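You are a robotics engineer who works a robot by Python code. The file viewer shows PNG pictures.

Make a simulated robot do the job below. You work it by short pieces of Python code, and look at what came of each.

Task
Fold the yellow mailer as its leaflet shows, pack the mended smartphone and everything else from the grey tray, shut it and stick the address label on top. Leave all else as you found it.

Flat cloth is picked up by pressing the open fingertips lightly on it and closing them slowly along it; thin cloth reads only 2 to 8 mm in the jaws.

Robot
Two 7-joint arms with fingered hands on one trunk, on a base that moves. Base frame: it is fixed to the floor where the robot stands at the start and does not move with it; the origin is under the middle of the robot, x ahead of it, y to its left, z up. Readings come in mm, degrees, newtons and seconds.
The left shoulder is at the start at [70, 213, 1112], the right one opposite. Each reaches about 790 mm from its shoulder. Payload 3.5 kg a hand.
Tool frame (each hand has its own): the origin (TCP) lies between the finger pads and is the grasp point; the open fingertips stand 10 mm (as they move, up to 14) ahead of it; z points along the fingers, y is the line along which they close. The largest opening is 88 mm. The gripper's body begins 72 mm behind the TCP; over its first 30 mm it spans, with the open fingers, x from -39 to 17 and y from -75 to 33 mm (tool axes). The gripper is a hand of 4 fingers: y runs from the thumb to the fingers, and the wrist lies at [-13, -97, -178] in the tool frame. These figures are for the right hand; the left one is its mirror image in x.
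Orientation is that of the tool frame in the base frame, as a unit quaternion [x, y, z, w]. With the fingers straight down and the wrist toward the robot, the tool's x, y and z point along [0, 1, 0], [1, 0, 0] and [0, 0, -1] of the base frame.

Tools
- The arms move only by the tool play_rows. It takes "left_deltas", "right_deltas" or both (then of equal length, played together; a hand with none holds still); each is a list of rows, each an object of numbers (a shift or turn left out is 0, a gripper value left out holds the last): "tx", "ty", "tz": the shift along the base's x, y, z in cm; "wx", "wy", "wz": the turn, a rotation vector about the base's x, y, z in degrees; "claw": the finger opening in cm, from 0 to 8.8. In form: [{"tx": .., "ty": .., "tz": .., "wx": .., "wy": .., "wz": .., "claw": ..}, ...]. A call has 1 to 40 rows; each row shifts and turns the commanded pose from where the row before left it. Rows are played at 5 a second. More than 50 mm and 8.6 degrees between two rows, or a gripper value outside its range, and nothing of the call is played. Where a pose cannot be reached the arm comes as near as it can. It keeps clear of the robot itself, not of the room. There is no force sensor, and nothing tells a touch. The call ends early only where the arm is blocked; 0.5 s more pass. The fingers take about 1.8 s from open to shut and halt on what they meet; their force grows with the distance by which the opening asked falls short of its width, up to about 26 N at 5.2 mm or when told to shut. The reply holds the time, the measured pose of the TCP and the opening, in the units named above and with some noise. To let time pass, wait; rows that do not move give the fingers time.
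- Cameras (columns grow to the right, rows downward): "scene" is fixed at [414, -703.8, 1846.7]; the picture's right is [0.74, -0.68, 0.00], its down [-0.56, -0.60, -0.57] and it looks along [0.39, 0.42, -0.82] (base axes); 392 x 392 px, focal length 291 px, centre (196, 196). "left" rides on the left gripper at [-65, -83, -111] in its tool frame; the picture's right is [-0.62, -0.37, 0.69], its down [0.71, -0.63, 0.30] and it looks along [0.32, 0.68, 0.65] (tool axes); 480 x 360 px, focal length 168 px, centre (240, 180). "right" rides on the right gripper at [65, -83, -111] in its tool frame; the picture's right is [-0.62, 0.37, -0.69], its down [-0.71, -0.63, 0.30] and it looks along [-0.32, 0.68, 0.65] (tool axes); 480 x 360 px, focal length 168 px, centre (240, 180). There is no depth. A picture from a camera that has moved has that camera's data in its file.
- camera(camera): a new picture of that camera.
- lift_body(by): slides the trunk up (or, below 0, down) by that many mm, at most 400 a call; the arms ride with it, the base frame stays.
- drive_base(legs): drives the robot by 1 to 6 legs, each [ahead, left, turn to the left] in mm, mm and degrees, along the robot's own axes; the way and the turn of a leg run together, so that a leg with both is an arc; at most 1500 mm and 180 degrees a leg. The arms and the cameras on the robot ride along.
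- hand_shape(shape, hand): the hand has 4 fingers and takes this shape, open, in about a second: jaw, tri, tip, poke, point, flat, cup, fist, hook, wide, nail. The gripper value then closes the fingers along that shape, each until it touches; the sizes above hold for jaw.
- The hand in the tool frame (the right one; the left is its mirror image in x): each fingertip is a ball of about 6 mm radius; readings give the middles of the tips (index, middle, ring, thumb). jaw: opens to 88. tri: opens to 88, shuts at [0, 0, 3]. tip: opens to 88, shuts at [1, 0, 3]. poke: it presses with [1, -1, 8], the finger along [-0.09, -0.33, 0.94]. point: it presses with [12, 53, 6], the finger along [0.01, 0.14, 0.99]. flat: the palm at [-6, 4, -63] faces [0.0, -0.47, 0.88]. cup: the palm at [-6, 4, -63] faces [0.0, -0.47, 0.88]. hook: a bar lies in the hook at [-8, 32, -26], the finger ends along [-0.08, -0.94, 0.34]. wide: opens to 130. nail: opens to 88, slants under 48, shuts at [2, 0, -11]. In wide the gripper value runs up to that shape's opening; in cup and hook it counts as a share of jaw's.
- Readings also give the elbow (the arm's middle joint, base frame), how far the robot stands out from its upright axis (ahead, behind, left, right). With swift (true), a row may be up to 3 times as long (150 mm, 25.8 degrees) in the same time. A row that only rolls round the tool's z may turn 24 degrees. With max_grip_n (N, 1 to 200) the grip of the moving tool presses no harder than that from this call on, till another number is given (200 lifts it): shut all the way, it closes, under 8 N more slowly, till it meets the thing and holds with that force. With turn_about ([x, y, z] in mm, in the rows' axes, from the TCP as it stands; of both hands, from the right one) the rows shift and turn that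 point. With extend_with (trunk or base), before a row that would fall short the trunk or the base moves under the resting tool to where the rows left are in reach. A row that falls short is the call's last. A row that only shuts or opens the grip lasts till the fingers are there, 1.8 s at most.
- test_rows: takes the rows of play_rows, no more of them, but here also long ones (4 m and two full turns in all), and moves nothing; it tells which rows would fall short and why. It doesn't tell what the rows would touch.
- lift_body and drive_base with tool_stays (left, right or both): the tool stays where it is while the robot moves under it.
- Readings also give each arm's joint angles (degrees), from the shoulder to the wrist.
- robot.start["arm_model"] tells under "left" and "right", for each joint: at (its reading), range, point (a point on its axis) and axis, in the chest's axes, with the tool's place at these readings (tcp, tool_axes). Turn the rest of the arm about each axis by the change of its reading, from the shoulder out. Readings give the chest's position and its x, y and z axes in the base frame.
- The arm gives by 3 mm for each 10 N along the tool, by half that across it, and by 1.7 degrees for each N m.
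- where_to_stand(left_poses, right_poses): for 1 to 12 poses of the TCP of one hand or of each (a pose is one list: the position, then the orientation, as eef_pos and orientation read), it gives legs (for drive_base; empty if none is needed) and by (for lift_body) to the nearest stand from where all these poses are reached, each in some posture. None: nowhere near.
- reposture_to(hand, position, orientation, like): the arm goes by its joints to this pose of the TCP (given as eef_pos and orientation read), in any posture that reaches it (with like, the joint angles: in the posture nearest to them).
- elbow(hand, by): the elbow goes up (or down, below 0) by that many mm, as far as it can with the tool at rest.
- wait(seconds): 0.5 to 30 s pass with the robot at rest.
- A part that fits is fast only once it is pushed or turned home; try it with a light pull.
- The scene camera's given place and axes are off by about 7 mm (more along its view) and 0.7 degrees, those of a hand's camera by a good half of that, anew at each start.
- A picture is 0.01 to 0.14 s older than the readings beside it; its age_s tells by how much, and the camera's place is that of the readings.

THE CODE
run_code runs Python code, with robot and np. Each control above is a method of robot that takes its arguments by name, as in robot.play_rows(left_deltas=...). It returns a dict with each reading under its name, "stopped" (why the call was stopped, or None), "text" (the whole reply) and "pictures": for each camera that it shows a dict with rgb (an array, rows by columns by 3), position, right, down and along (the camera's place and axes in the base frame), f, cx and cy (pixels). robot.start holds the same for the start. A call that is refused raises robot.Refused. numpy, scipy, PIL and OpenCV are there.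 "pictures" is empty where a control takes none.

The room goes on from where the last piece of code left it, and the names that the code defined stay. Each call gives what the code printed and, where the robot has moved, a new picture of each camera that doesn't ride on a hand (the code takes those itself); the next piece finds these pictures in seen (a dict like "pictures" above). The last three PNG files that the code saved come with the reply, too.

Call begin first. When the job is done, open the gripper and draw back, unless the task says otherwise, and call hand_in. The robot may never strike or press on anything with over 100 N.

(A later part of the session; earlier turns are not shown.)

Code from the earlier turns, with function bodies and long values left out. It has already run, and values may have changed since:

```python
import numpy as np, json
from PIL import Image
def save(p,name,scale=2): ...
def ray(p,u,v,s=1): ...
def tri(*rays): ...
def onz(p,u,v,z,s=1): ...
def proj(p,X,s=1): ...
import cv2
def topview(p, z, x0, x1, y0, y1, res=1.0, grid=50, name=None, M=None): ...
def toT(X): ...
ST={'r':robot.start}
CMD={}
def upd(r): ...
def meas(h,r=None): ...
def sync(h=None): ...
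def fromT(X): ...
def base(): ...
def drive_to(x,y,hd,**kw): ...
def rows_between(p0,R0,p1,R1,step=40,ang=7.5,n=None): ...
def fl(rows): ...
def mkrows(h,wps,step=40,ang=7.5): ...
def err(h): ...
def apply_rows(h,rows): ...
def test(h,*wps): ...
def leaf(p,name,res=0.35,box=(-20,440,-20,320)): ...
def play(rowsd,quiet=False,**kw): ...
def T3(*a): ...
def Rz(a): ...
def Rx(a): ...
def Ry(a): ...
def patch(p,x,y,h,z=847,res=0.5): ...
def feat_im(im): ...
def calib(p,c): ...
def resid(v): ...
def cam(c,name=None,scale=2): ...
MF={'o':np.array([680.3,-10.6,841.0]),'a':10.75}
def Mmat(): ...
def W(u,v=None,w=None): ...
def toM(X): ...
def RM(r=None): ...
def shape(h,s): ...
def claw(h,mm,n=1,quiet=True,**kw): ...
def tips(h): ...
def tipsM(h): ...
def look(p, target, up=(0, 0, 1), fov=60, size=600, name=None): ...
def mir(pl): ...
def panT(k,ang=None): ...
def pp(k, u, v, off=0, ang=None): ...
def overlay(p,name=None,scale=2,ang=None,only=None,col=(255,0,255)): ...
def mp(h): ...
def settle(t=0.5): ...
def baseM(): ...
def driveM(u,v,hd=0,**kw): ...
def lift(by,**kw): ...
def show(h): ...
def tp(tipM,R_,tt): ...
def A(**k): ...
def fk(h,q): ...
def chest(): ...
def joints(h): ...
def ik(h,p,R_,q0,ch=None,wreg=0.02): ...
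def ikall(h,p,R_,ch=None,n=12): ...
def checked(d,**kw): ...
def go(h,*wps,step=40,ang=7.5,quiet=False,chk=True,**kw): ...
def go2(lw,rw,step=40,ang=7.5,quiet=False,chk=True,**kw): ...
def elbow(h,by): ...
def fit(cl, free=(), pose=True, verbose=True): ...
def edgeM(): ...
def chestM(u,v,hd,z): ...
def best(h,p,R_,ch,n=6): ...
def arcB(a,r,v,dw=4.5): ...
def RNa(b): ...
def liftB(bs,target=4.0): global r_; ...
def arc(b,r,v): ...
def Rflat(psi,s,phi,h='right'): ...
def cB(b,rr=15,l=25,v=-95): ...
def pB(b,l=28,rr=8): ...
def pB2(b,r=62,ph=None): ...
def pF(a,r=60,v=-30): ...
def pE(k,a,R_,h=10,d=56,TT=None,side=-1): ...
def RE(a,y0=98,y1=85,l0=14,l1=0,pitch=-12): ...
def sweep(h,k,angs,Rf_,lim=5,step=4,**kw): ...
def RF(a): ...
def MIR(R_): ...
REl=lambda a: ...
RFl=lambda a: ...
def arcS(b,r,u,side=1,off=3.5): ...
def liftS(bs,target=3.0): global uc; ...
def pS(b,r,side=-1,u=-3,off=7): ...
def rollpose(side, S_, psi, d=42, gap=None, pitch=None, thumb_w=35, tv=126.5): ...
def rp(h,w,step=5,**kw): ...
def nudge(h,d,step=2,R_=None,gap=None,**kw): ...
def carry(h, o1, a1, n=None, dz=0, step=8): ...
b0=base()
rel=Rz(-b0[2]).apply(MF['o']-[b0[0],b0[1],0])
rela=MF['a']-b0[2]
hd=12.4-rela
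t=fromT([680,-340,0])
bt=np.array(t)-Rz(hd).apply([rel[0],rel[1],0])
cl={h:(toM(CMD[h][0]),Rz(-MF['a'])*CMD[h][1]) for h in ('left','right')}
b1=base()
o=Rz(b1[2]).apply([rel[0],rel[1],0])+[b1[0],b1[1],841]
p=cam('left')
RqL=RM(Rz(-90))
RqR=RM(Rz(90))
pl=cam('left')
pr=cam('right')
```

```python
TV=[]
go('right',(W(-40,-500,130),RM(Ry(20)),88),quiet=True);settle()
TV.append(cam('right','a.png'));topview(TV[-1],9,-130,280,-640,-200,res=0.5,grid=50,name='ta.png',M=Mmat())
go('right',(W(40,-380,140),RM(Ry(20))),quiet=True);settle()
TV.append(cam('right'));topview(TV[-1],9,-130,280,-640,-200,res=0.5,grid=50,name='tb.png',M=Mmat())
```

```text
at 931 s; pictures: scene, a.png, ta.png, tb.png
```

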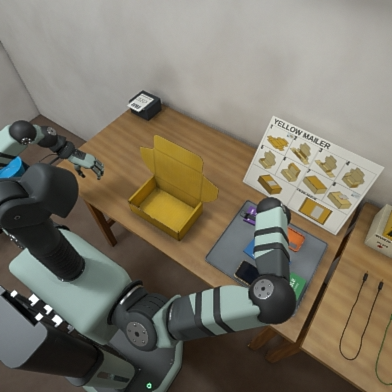

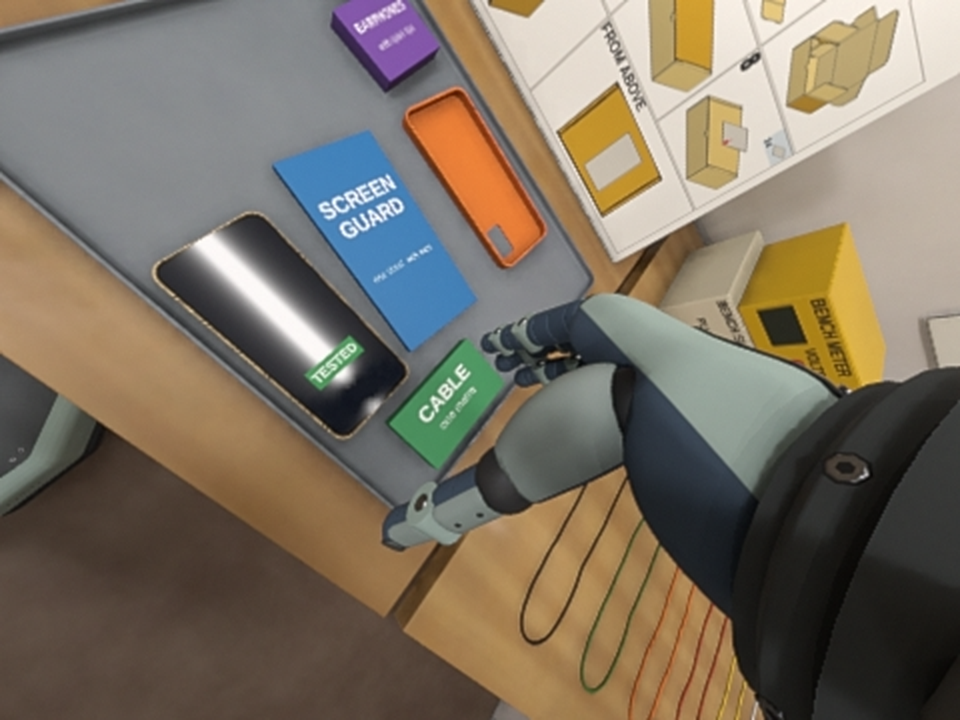

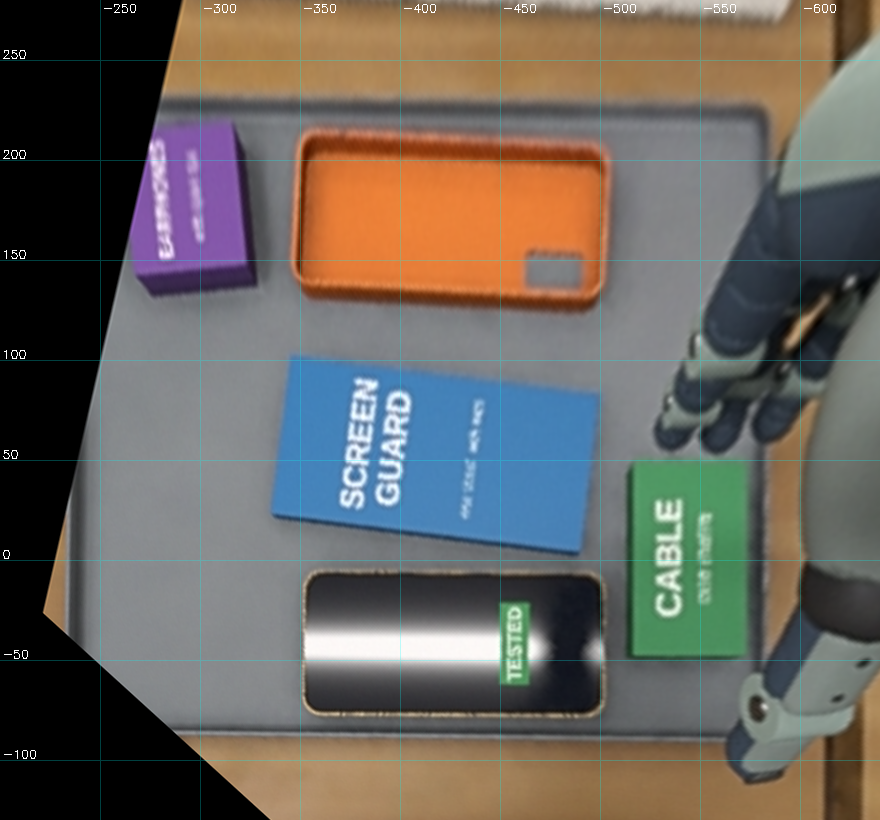

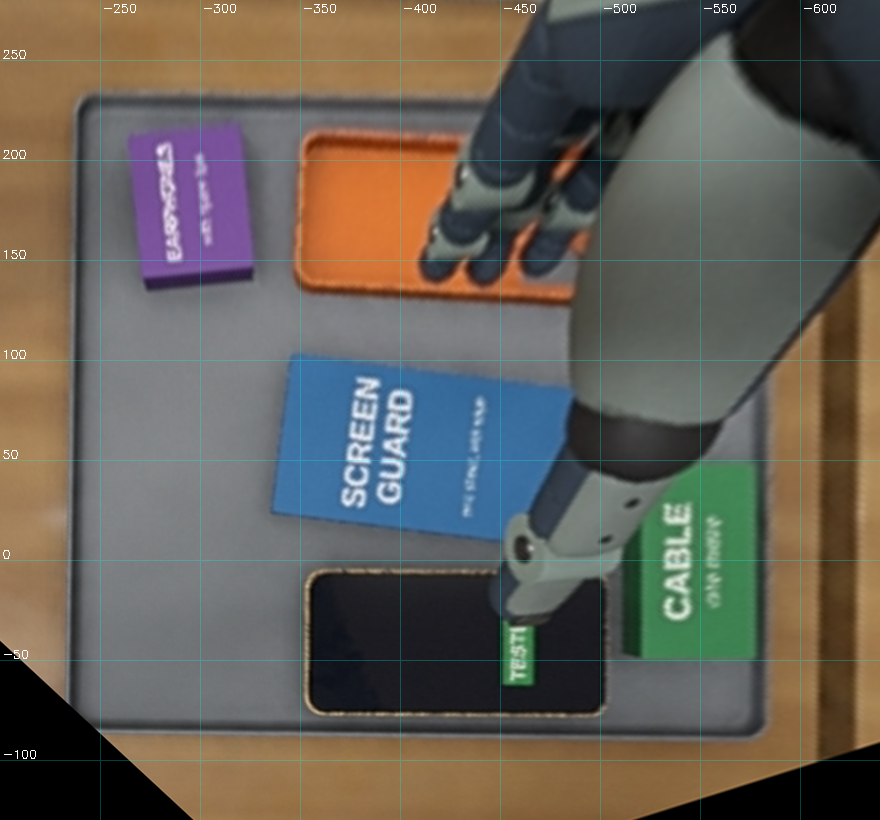

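```python
go('right',(W(60,-500,60),RM()),quiet=True);settle()
TV.append(cam('right','a.png'));topview(TV[-1],12,-30,250,-530,-230,res=0.33,grid=50,name='ta.png',M=Mmat())
go('right',(W(175,-500,60),RM()),quiet=True);settle();show('right')
TV.append(cam('right'));topview(TV[-1],12,-30,250,-530,-230,res=0.33,grid=50,name='tb.png',M=Mmat())
print([toM(p['position']) for p in TV])
```

```text
right tcpM [ 174.3 -500.1   55.5] cmdM [ 175. -500.   60.] tipsM [[224.2, -495.9, 53.5], [224.4, -509.2, 50.8], [224.9, -523.1, 55.6], [124.5, -500.3, 54.8]]
[array([ -80.3, -441.8,  263.2]), array([   1. , -320.4,  270.7]), array([ -23. , -439.2,  169. ]), array([  91.6, -439.9,  167.5])]
at 936 s; pictures: scene, a.png, ta.png, tb.png
```

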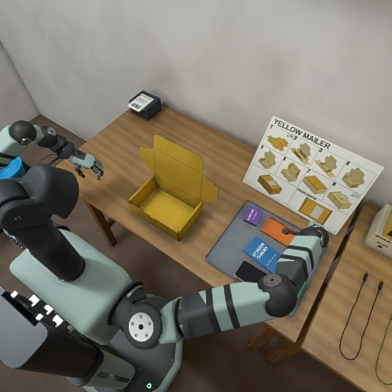

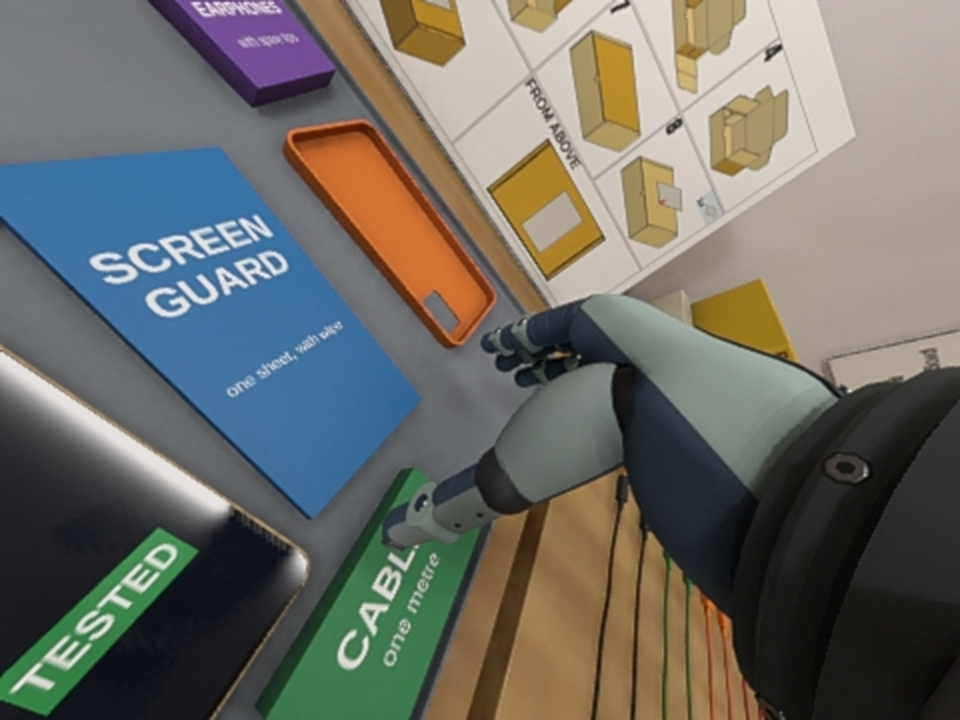

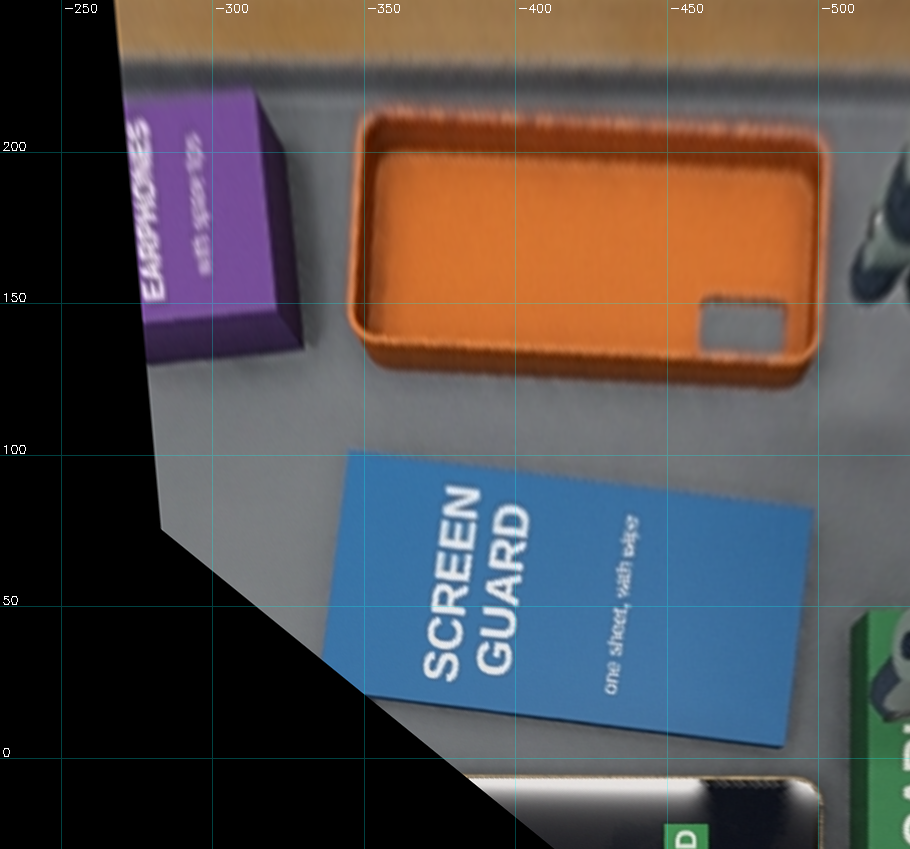

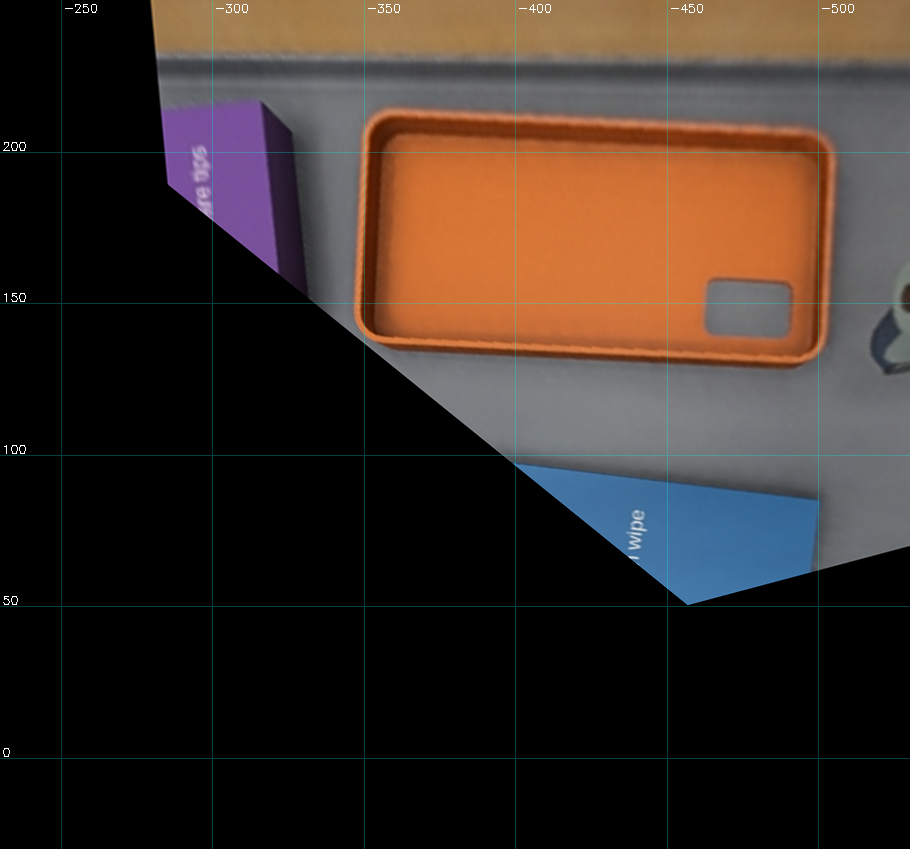

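```python
IT=dict(case=(172.7,-426.5,-2.7),guard=(53.4,-417.8,-7.3),phone=(-41.5,-427.5,-0.5),cable=(-2,-541.6,0),ear=(175,-295.6,4.8))
def aim(h,pM,R_,gap=None,step=25,n=2,tol=0.7):
    # free-air move with correction of the static error; CMD keeps the corrected aim
    t=W(*pM);go(h,(t,R_,gap),step=step,quiet=True);settle()
    for i in range(n):
        e=meas(h)[0]-t
        if np.abs(e).max()<tol: break
        go(h,(CMD[h][0]-e,R_),quiet=True);settle()
    show(h)
def dM(h,d,step=4,R_=None,gap=None,st=True,**kw):
    p,R0=CMD[h];go(h,(p+Rz(MF['a']).apply(np.array(d,float)),R_ or R0,gap),step=step,quiet=True,**kw)
    if st: settle()
    print(h,'tcp',mp(h),'tips',tipsM(h).round(1).tolist(),'gap',ST['r'][h+'_finger_gap'])
Rc=RM(Rz(-2.7))
aim('right',(168,-426,35),Rc,30)
dM('right',(0,0,-20.5))
p=cam('right','a.png')
```

```text
right tcpM [ 167.5 -425.1   34.5] cmdM [ 168.2 -423.6   37.1] tipsM [[188.2, -420.1, 30.1], [188.2, -434.5, 31.8], [187.3, -448.5, 33.0], [145.8, -423.5, 31.3]]
right tcp [ 170.2 -424.5   15.9] tips [[190.8, -419.5, 11.5], [190.8, -433.8, 13.2], [189.9, -447.9, 14.4], [148.4, -422.9, 12.7]] gap 29.1
at 941 s; pictures: scene, a.png
```

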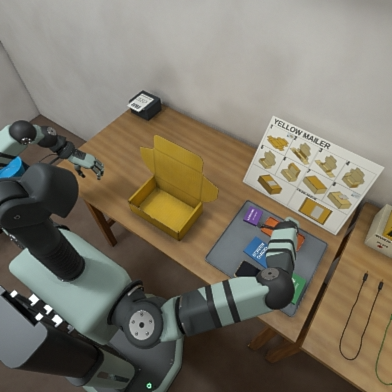

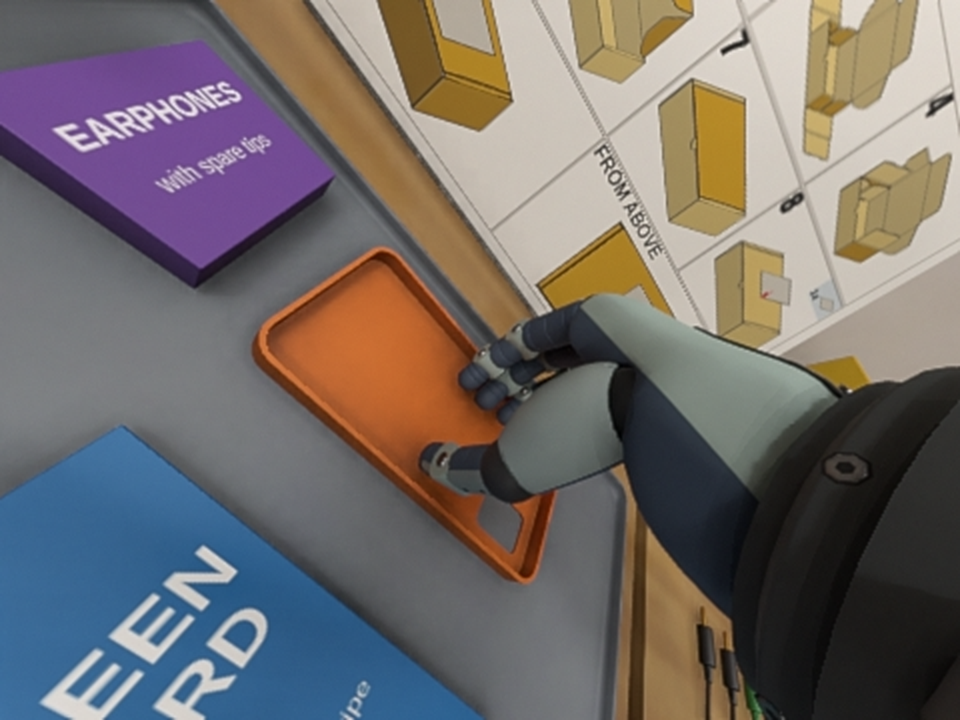

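```python
dM('right',(-1,0,-2))
dM('right',(-16,0.8,0),step=3)
dM('right',(4,0,25),step=8,gap=88)
p=cam('right','a.png');topview(p,12.5,60,250,-530,-300,res=0.25,grid=10,name='ta.png',M=Mmat())
```

```text
right tcp [ 169.3 -425.    16. ] tips [[191.1, -421.1, 12.4], [189.9, -434.4, 13.3], [189.1, -448.4, 14.5], [147.6, -423.4, 12.8]] gap 29.1
right tcp [ 153.4 -424.7   13.8] tips [[175.2, -420.8, 10.2], [174.0, -434.0, 11.1], [173.2, -448.1, 12.3], [132.3, -423.4, 11.5]] gap 30.6
right tcp [ 156.8 -425.8   40.2] tips [[206.7, -422.9, 37.7], [207.1, -437.1, 37.9], [207.2, -451.0, 40.3], [106.8, -424.0, 39.8]] gap 83.4
at 946 s; pictures: scene, a.png, ta.png
```

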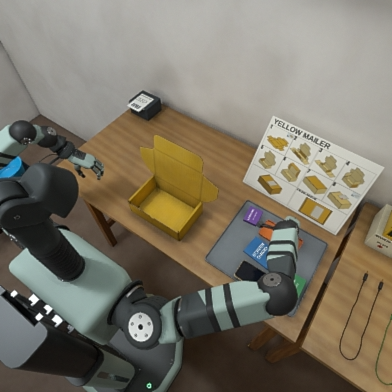

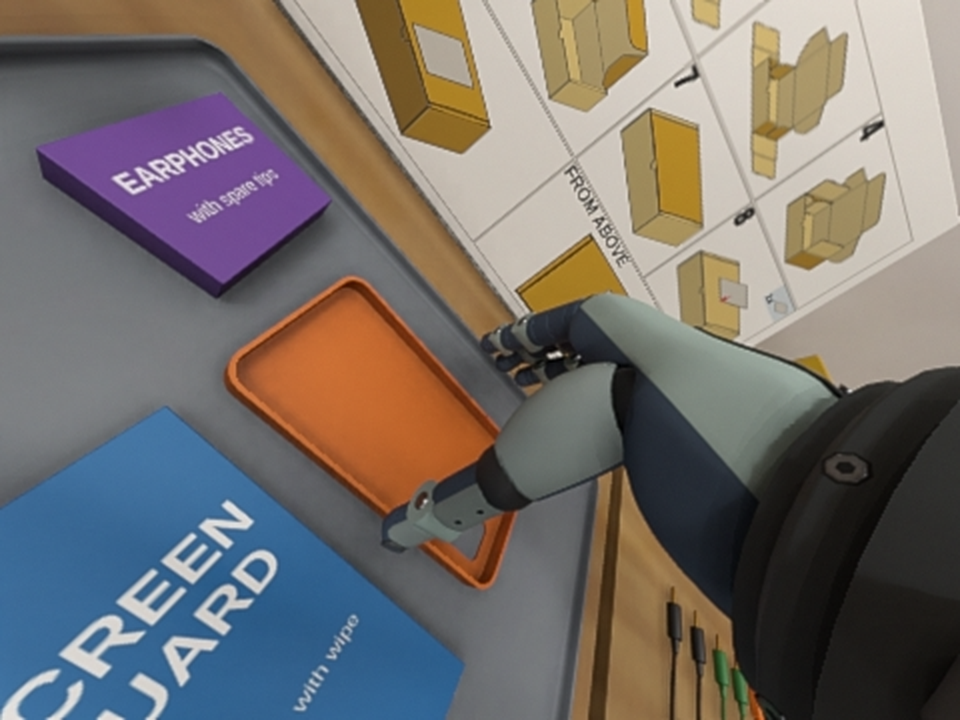

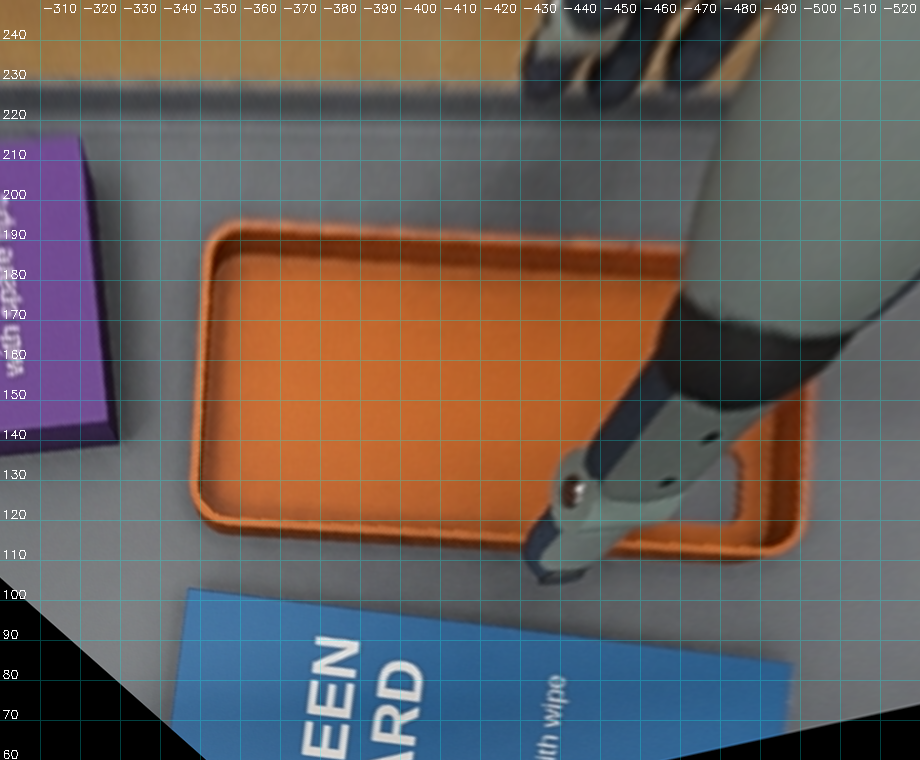

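```python
Rc=RM(Rz(-3.2))
aim('right',(153.3,-423,26),Rc,88)
dM('right',(0,0,-10));dM('right',(0,0,-5));print(err('right'))
p=cam('right','a.png')
```

```text
right tcpM [ 153.7 -423.7   26.5] cmdM [ 152.2 -420.5   25.8] tipsM [[203.6, -421.1, 23.8], [203.9, -435.2, 24.0], [203.9, -449.1, 26.4], [103.8, -421.6, 26.3]]
right tcp [ 152.3 -423.    15.2] tips [[202.2, -420.3, 12.5], [202.5, -434.5, 12.7], [202.5, -448.4, 15.1], [102.4, -420.9, 15.0]] gap 83.4
right tcp [ 153.8 -422.6   12.3] tips [[203.7, -420.2, 10.4], [203.9, -434.3, 10.7], [203.9, -448.2, 13.1], [103.8, -420.3, 11.3]] gap 83.2
(array([ 2. , -1.6,  1.5]), array([-0. , -0.7,  0.1]))
at 951 s; pictures: scene, a.png
```

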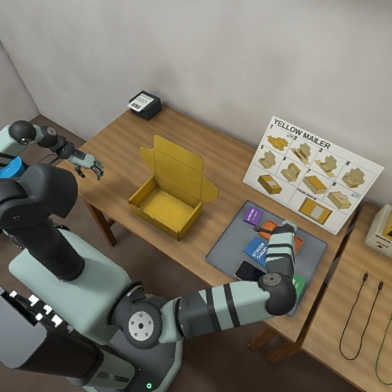

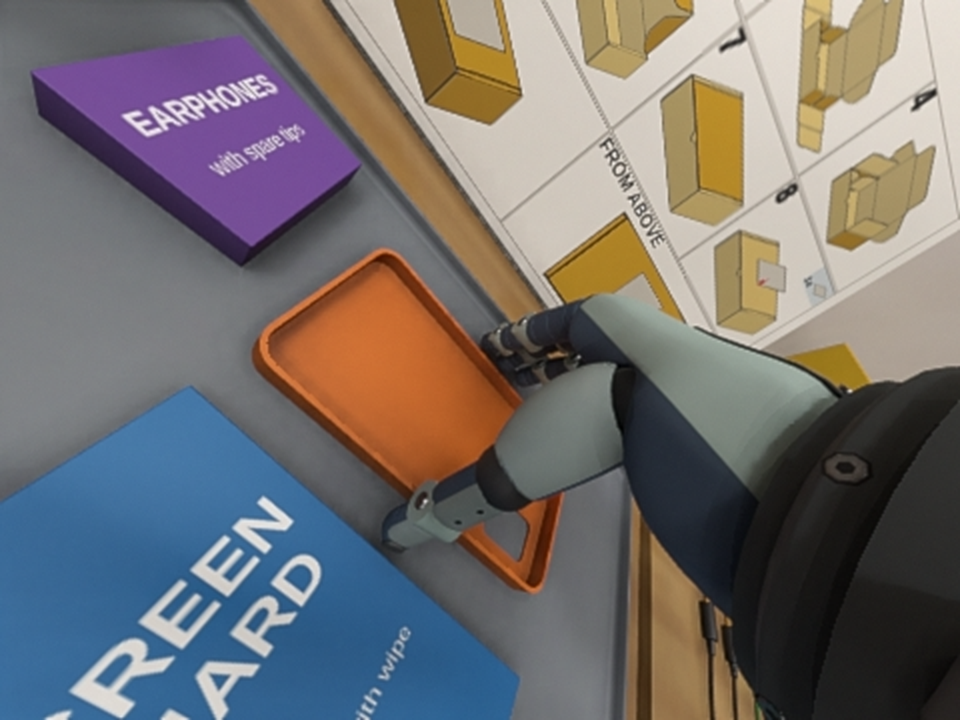

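```python
play({'right':[{'claw':0}]},True,max_grip_n=8);settle();show('right');print(ST['r']['right_finger_gap'])
dM('right',(0,0,25),step=6)
p=cam('right','a.png')
```

```text
right tcpM [ 155.8 -422.9   12.1] cmdM [ 152.2 -420.5   10.8] tipsM [[201.3, -419.4, 9.8], [199.3, -434.2, 9.3], [197.8, -448.1, 12.3], [115.7, -420.3, 10.3]]
71.1
right tcp [ 153.  -422.8   34.3] tips [[196.7, -420.3, 29.9], [195.5, -434.5, 30.5], [195.5, -447.8, 33.9], [111.6, -420.9, 31.0]] gap 72.9
at 955 s; pictures: scene, a.png
```

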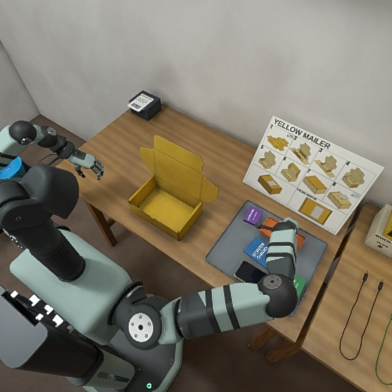

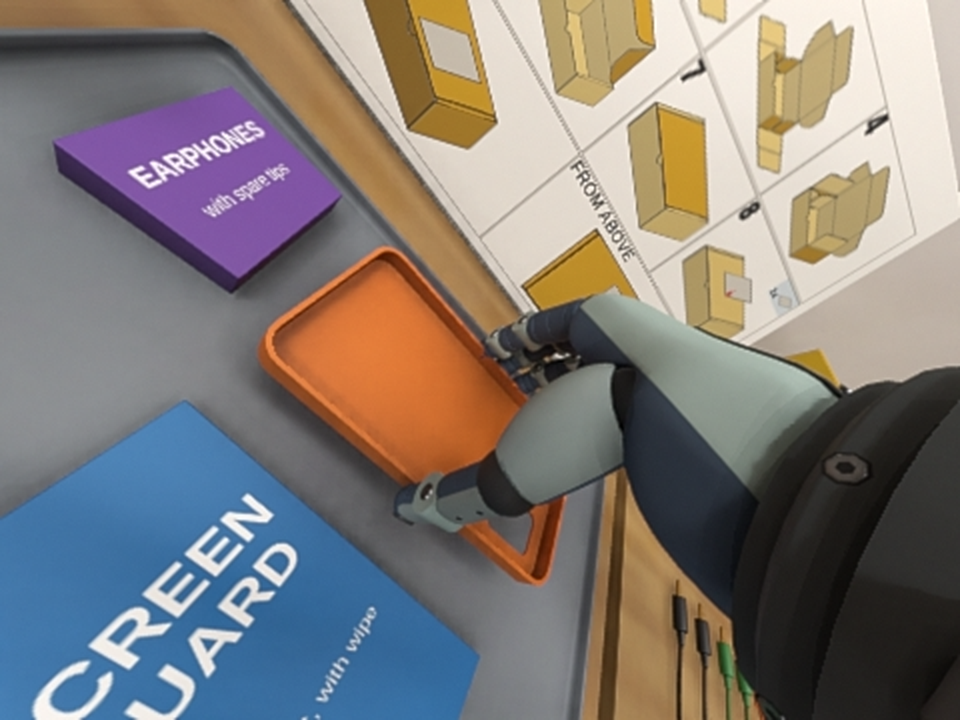

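```python
go('right',(W(153,-423,120),Rc),(W(-5,-330,130),RM()),(W(-5,-150,130),RM()),step=30,quiet=True)
aim('right',(3,3,110),RM())
p=cam('right');overlay(p,'a.png');p=cam('left');overlay(p,'l.png')
```

```text
right tcpM [  3.3   3.1 110.2] cmdM [  2.2   6.8 110.4] tipsM [[46.3, 8.0, 106.9], [47.7, -5.9, 108.1], [47.4, -18.7, 110.0], [-35.6, 3.7, 106.8]]
at 963 s; pictures: scene, a.png, l.png
```

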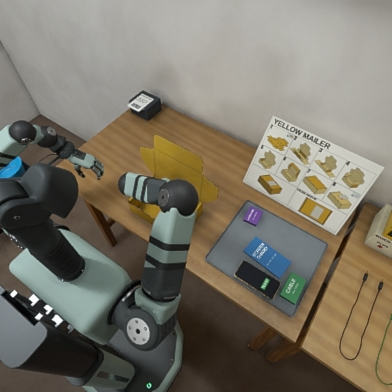

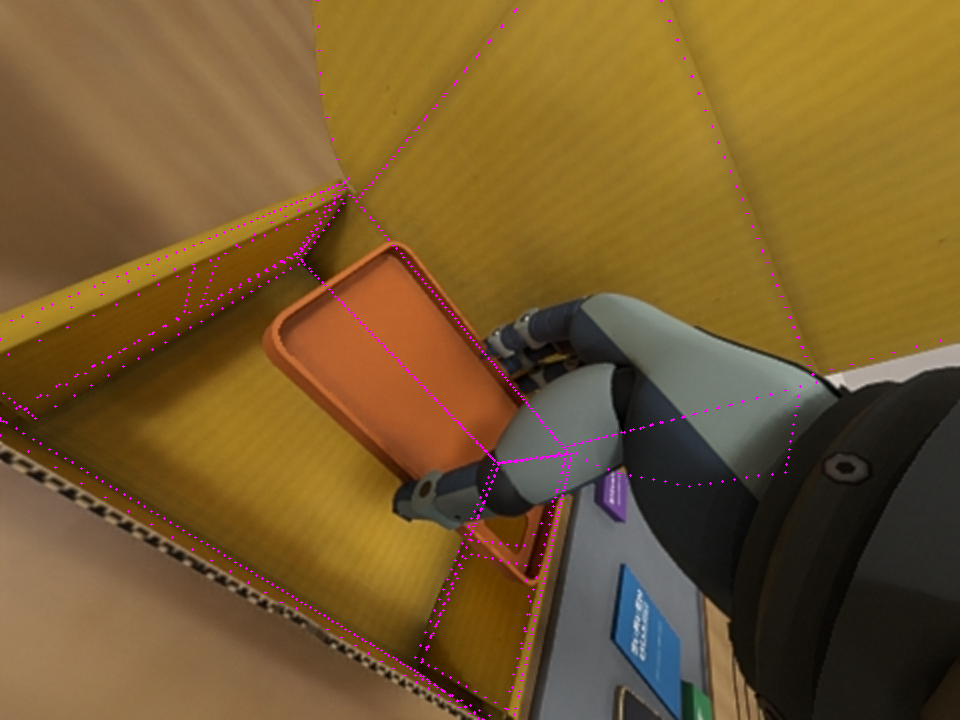

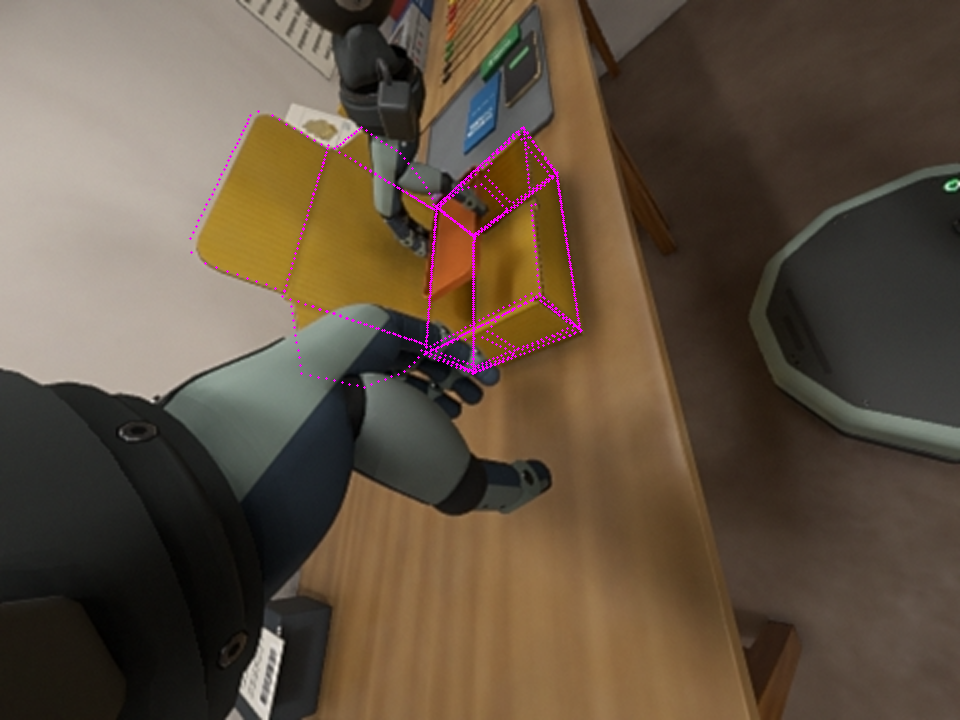

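```python
dM('right',(0,0,-85),step=15)
z=mp('right')[2];dM('right',(0,0,11.5-z),step=4);print(err('right'))
claw('right',88);settle()
dM('right',(0,0,50),step=10)
p=cam('right','a.png');topview(p,11,-100,100,-130,130,res=0.3,grid=20,name='ta.png',M=Mmat())
```

```text
right tcp [ 3.3  3.7 24.6] tips [[46.3, 8.6, 21.3], [47.7, -5.3, 22.5], [47.4, -18.1, 24.4], [-36.8, 3.5, 21.8]] gap 71.7
right tcp [ 5.3  3.  10.9] tips [[48.3, 7.9, 7.6], [49.7, -6.0, 8.8], [49.4, -18.8, 10.7], [-35.6, 2.8, 7.9]] gap 71.7
(array([ 3.9, -3. , -1.4]), array([-0.2, -0.3,  0. ]))
right tcp [ 1.5  5.7 60.5] tips [[50.6, 10.2, 58.9], [52.7, -3.8, 58.0], [52.2, -17.5, 61.0], [-48.8, 5.3, 59.1]] gap 83.5
at 970 s; pictures: scene, a.png, ta.png
```

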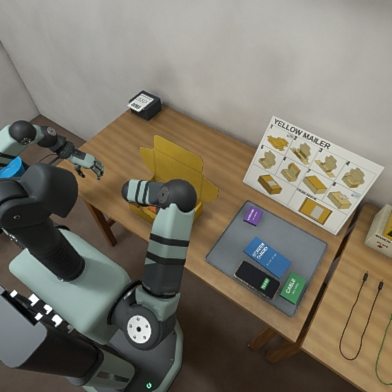

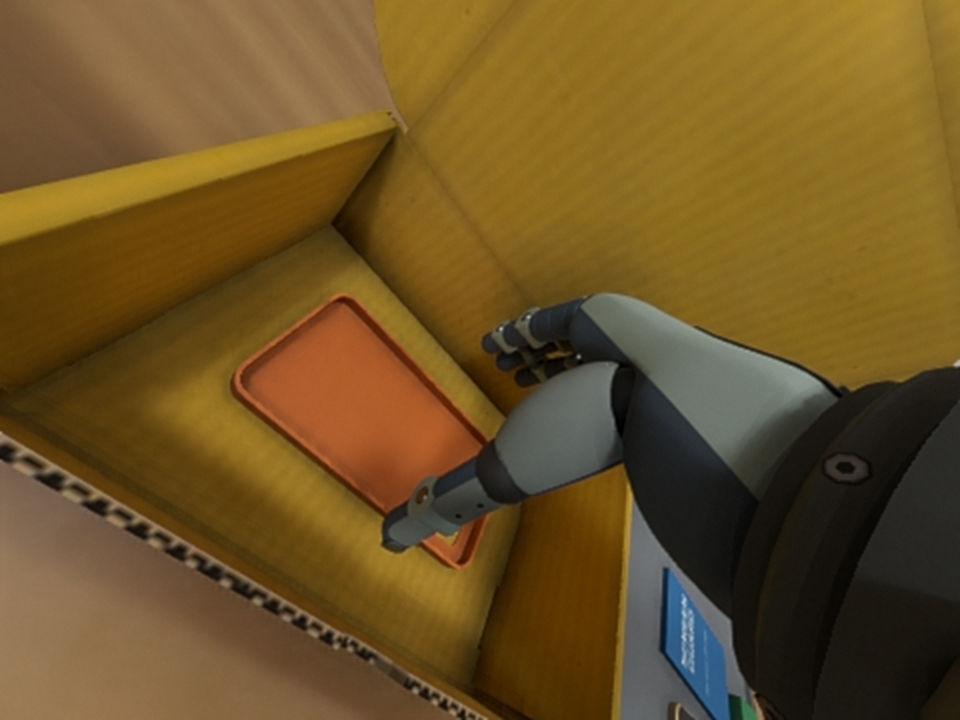

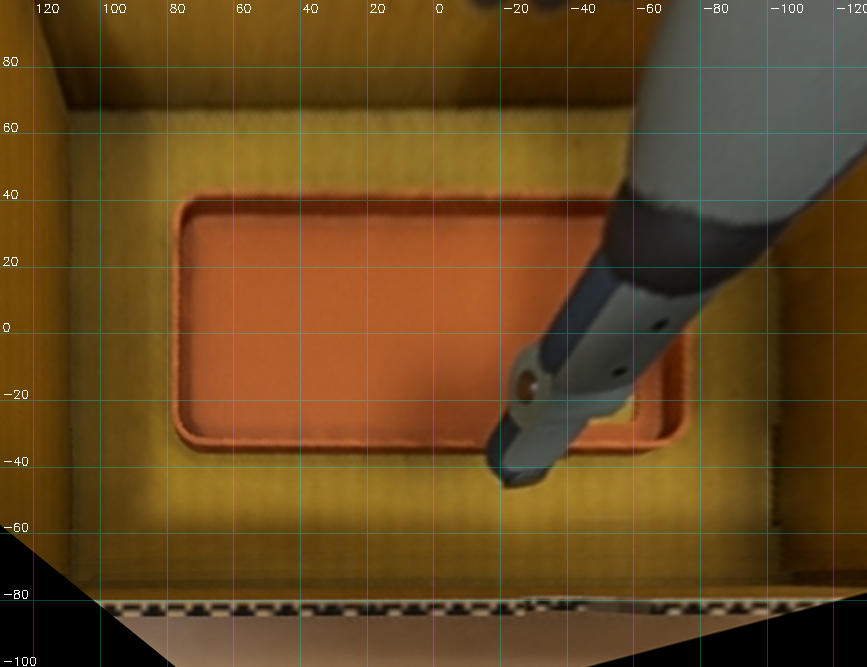

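```python
Rg=RM(Rz(-7.3))
go('right',(W(-3,5,130),RM()),(W(-5,-150,130),RM()),(W(0,-330,120),RM()),step=35,quiet=True)
aim('right',(53.8,-414.5,24),Rg,88)
p=cam('right','a.png');topview(p,8.5,-40,130,-510,-310,res=0.22,grid=10,name='ta.png',M=Mmat())
```

```text
right tcpM [  53.9 -413.8   23.9] cmdM [  53.2 -410.9   24.5] tipsM [[103.1, -415.6, 22.3], [103.5, -429.7, 21.4], [101.2, -443.2, 24.3], [3.9, -407.9, 22.5]]
at 978 s; pictures: scene, a.png, ta.png
```

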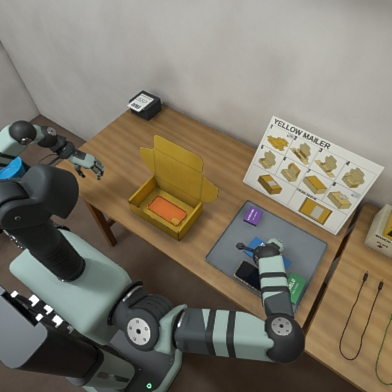

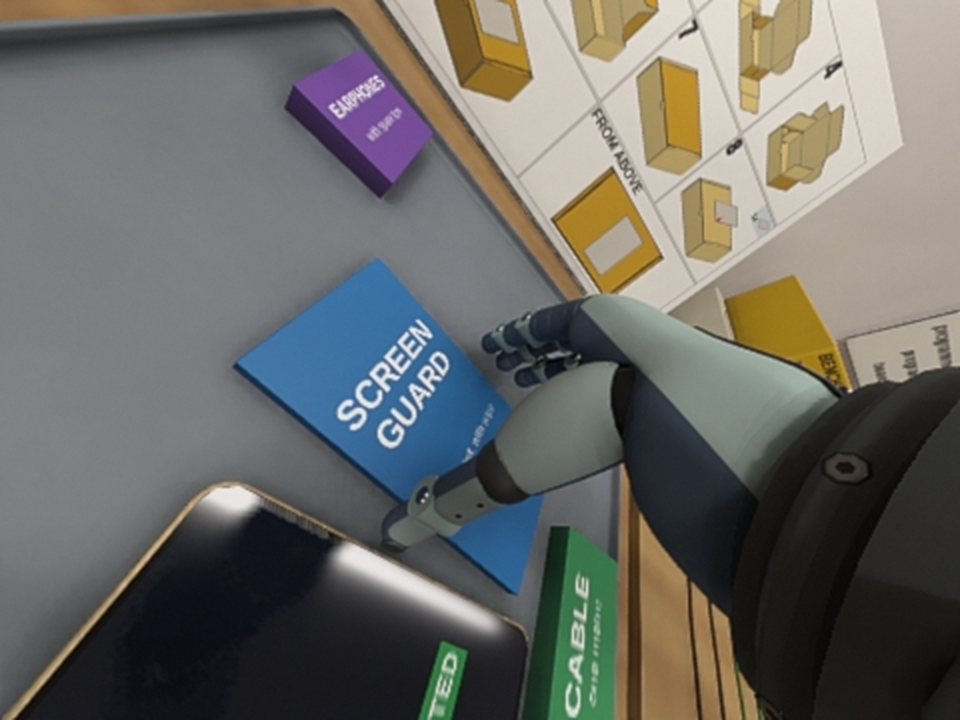

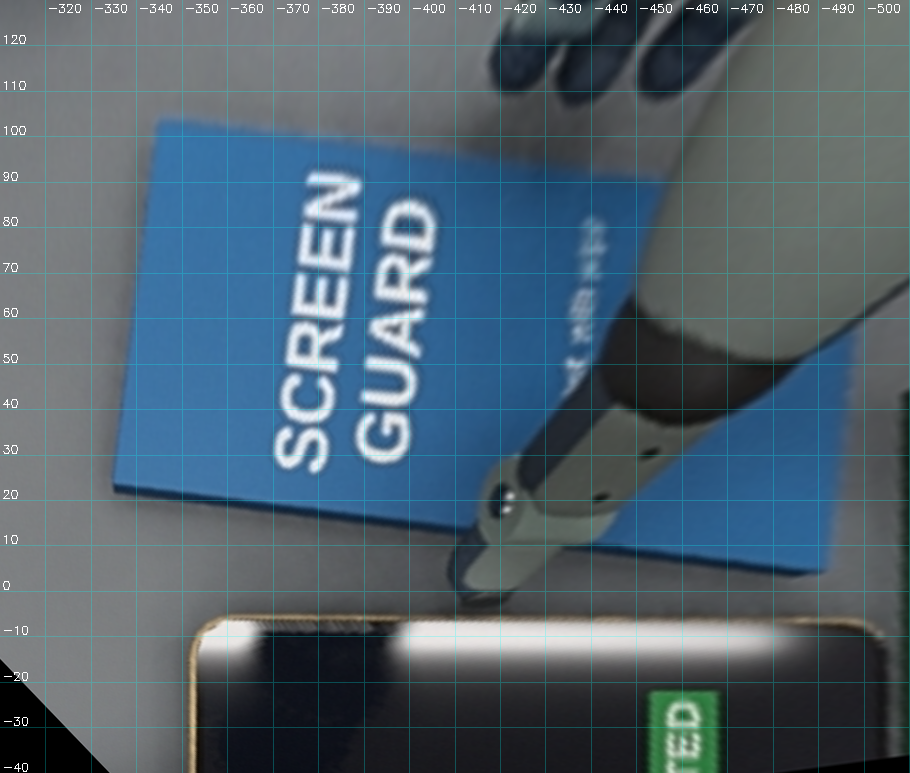

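```python
dM('right',(0.8,0,-9));dM('right',(0,0,-5));print(err('right'))
p=cam('right','a0.png')
play({'right':[{'claw':0}]},True,max_grip_n=8);settle();show('right');print(ST['r']['right_finger_gap'])
dM('right',(0,0,18),step=4)
p=cam('right','a.png')
```

```text
right tcp [  55.4 -415.3   13.1] tips [[104.6, -417.0, 11.5], [105.0, -431.2, 10.6], [102.7, -444.7, 13.5], [5.4, -409.4, 11.7]] gap 83.5
right tcp [  55.9 -413.2   12.5] tips [[105.1, -414.9, 11.3], [104.5, -428.3, 9.7], [103.2, -442.6, 13.3], [5.9, -407.3, 10.7]] gap 80.8
(array([ 2.3, -1.8,  2. ]), array([ 0. , -0.6,  0.1]))
right tcpM [  56.4 -412.8   11.7] cmdM [  54.  -410.9   10.5] tipsM [[100.2, -413.0, 8.1], [98.8, -427.0, 9.0], [97.7, -440.7, 12.6], [11.9, -407.6, 9.4]]
80.3
right tcp [  54.2 -414.6   26.2] tips [[98.2, -414.8, 22.0], [96.0, -428.5, 23.8], [93.9, -442.8, 26.4], [9.9, -409.2, 23.1]] gap 76.1
at 985 s; pictures: scene, a0.png, a.png
```

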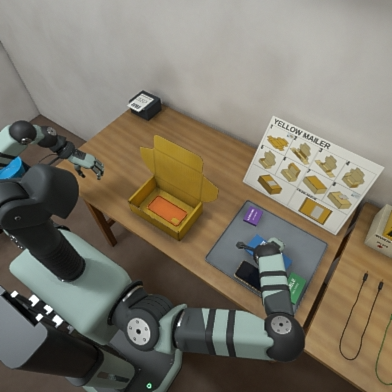

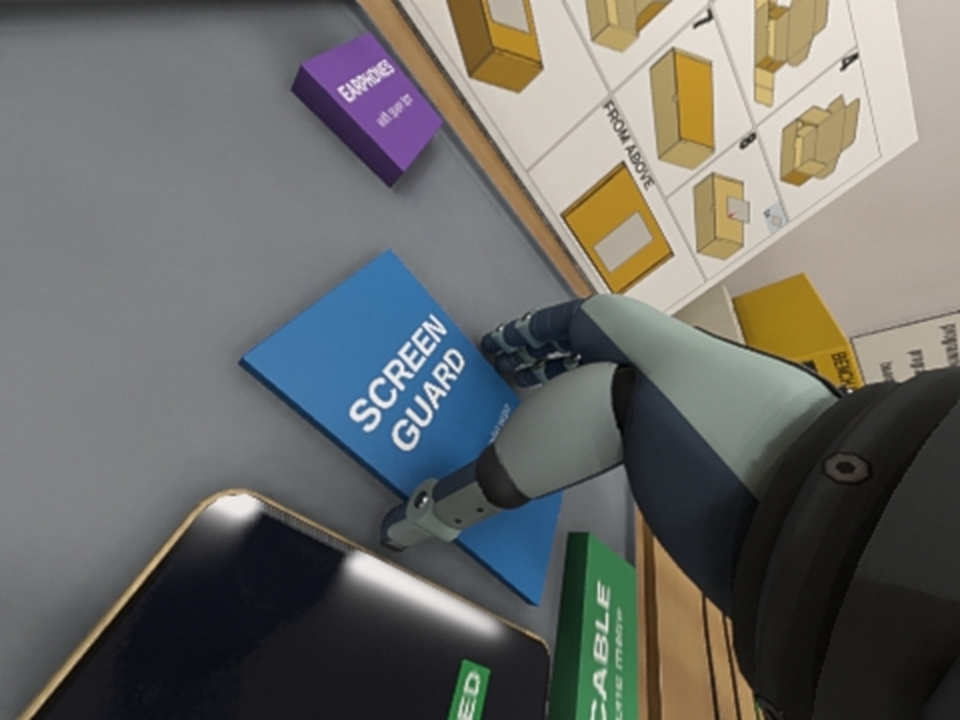

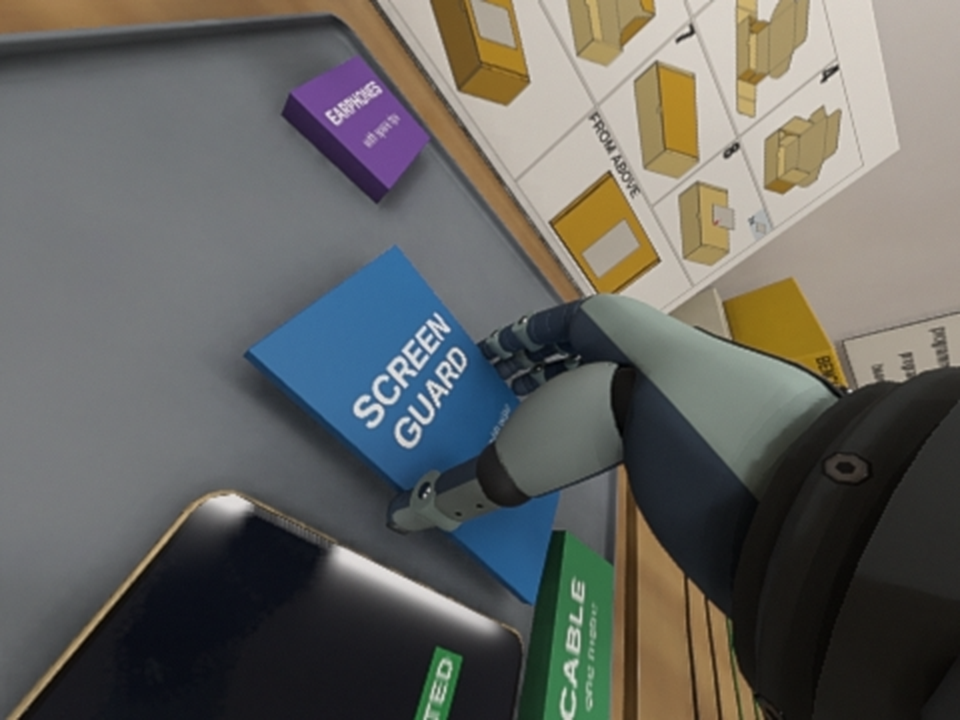

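```python
dM('right',(0,0,8),step=4);pa=cam('right');settle(2);pb=cam('right','a.png');show('right');print(ST['r']['right_finger_gap'])
Image.fromarray(np.hstack([cv2.resize(np.asarray(q['rgb'])[110:320,110:300].astype(np.uint8),None,fx=3,fy=3,interpolation=cv2.INTER_CUBIC) for q in (pa,pb)])).save('c.png')
```

```text
right tcp [  55.9 -414.3   34.4] tips [[99.9, -414.5, 30.2], [97.7, -428.1, 32.0], [95.2, -442.0, 34.6], [11.6, -408.9, 31.3]] gap 76.9
right tcpM [  55.9 -414.3   34.4] cmdM [  54.  -410.9   36.5] tipsM [[99.9, -414.5, 30.2], [97.7, -428.1, 32.0], [94.8, -442.4, 33.8], [11.6, -408.9, 31.3]]
76.9
at 988 s; pictures: scene, a.png, c.png
```

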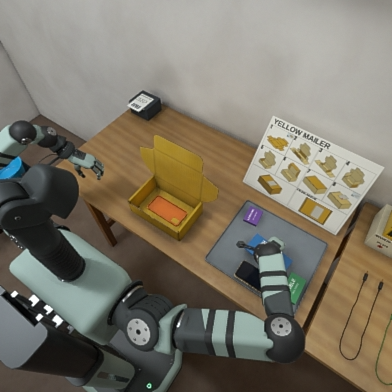

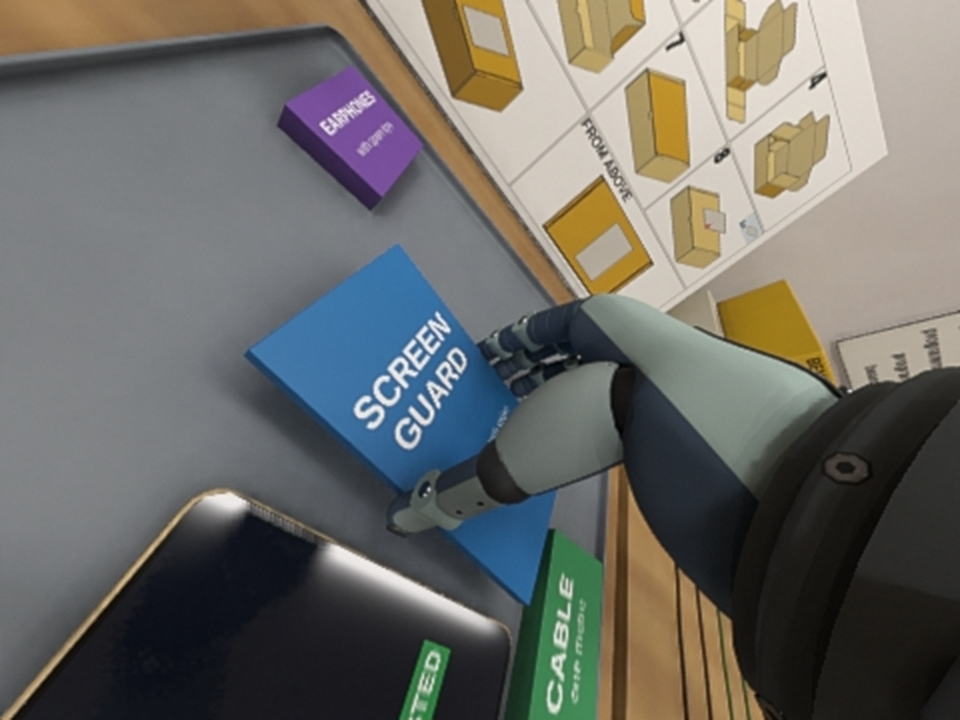

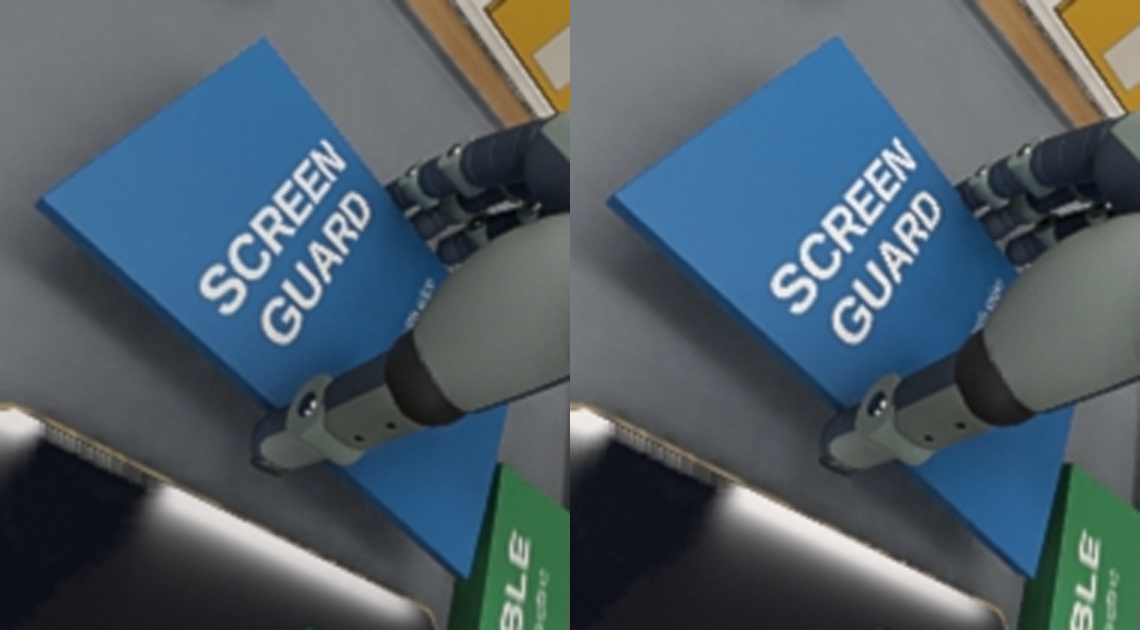

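```python
go('right',(W(50,-411,125),Rg),(W(-3,-330,130),RM()),(W(-3,-150,130),RM()),step=20,ang=4,quiet=True)
aim('right',(4,4,110),RM(),step=20)
dM('right',(0,0,-70),step=12)
p=cam('right','a.png');print(ST['r']['right_finger_gap'])
```

```text
right tcpM [  4.8   3.7 109.8] cmdM [  3.9   7.5 110.7] tipsM [[46.2, 8.8, 105.8], [47.5, -6.0, 106.8], [46.9, -19.3, 109.1], [-41.3, 4.3, 106.1]]
right tcp [ 5.7  4.  38.5] tips [[47.1, 9.1, 34.5], [48.4, -5.7, 35.5], [47.8, -19.0, 37.8], [-39.2, 3.6, 35.3]] gap 77.8
77.8
at 1000 s; pictures: scene, a.png
```

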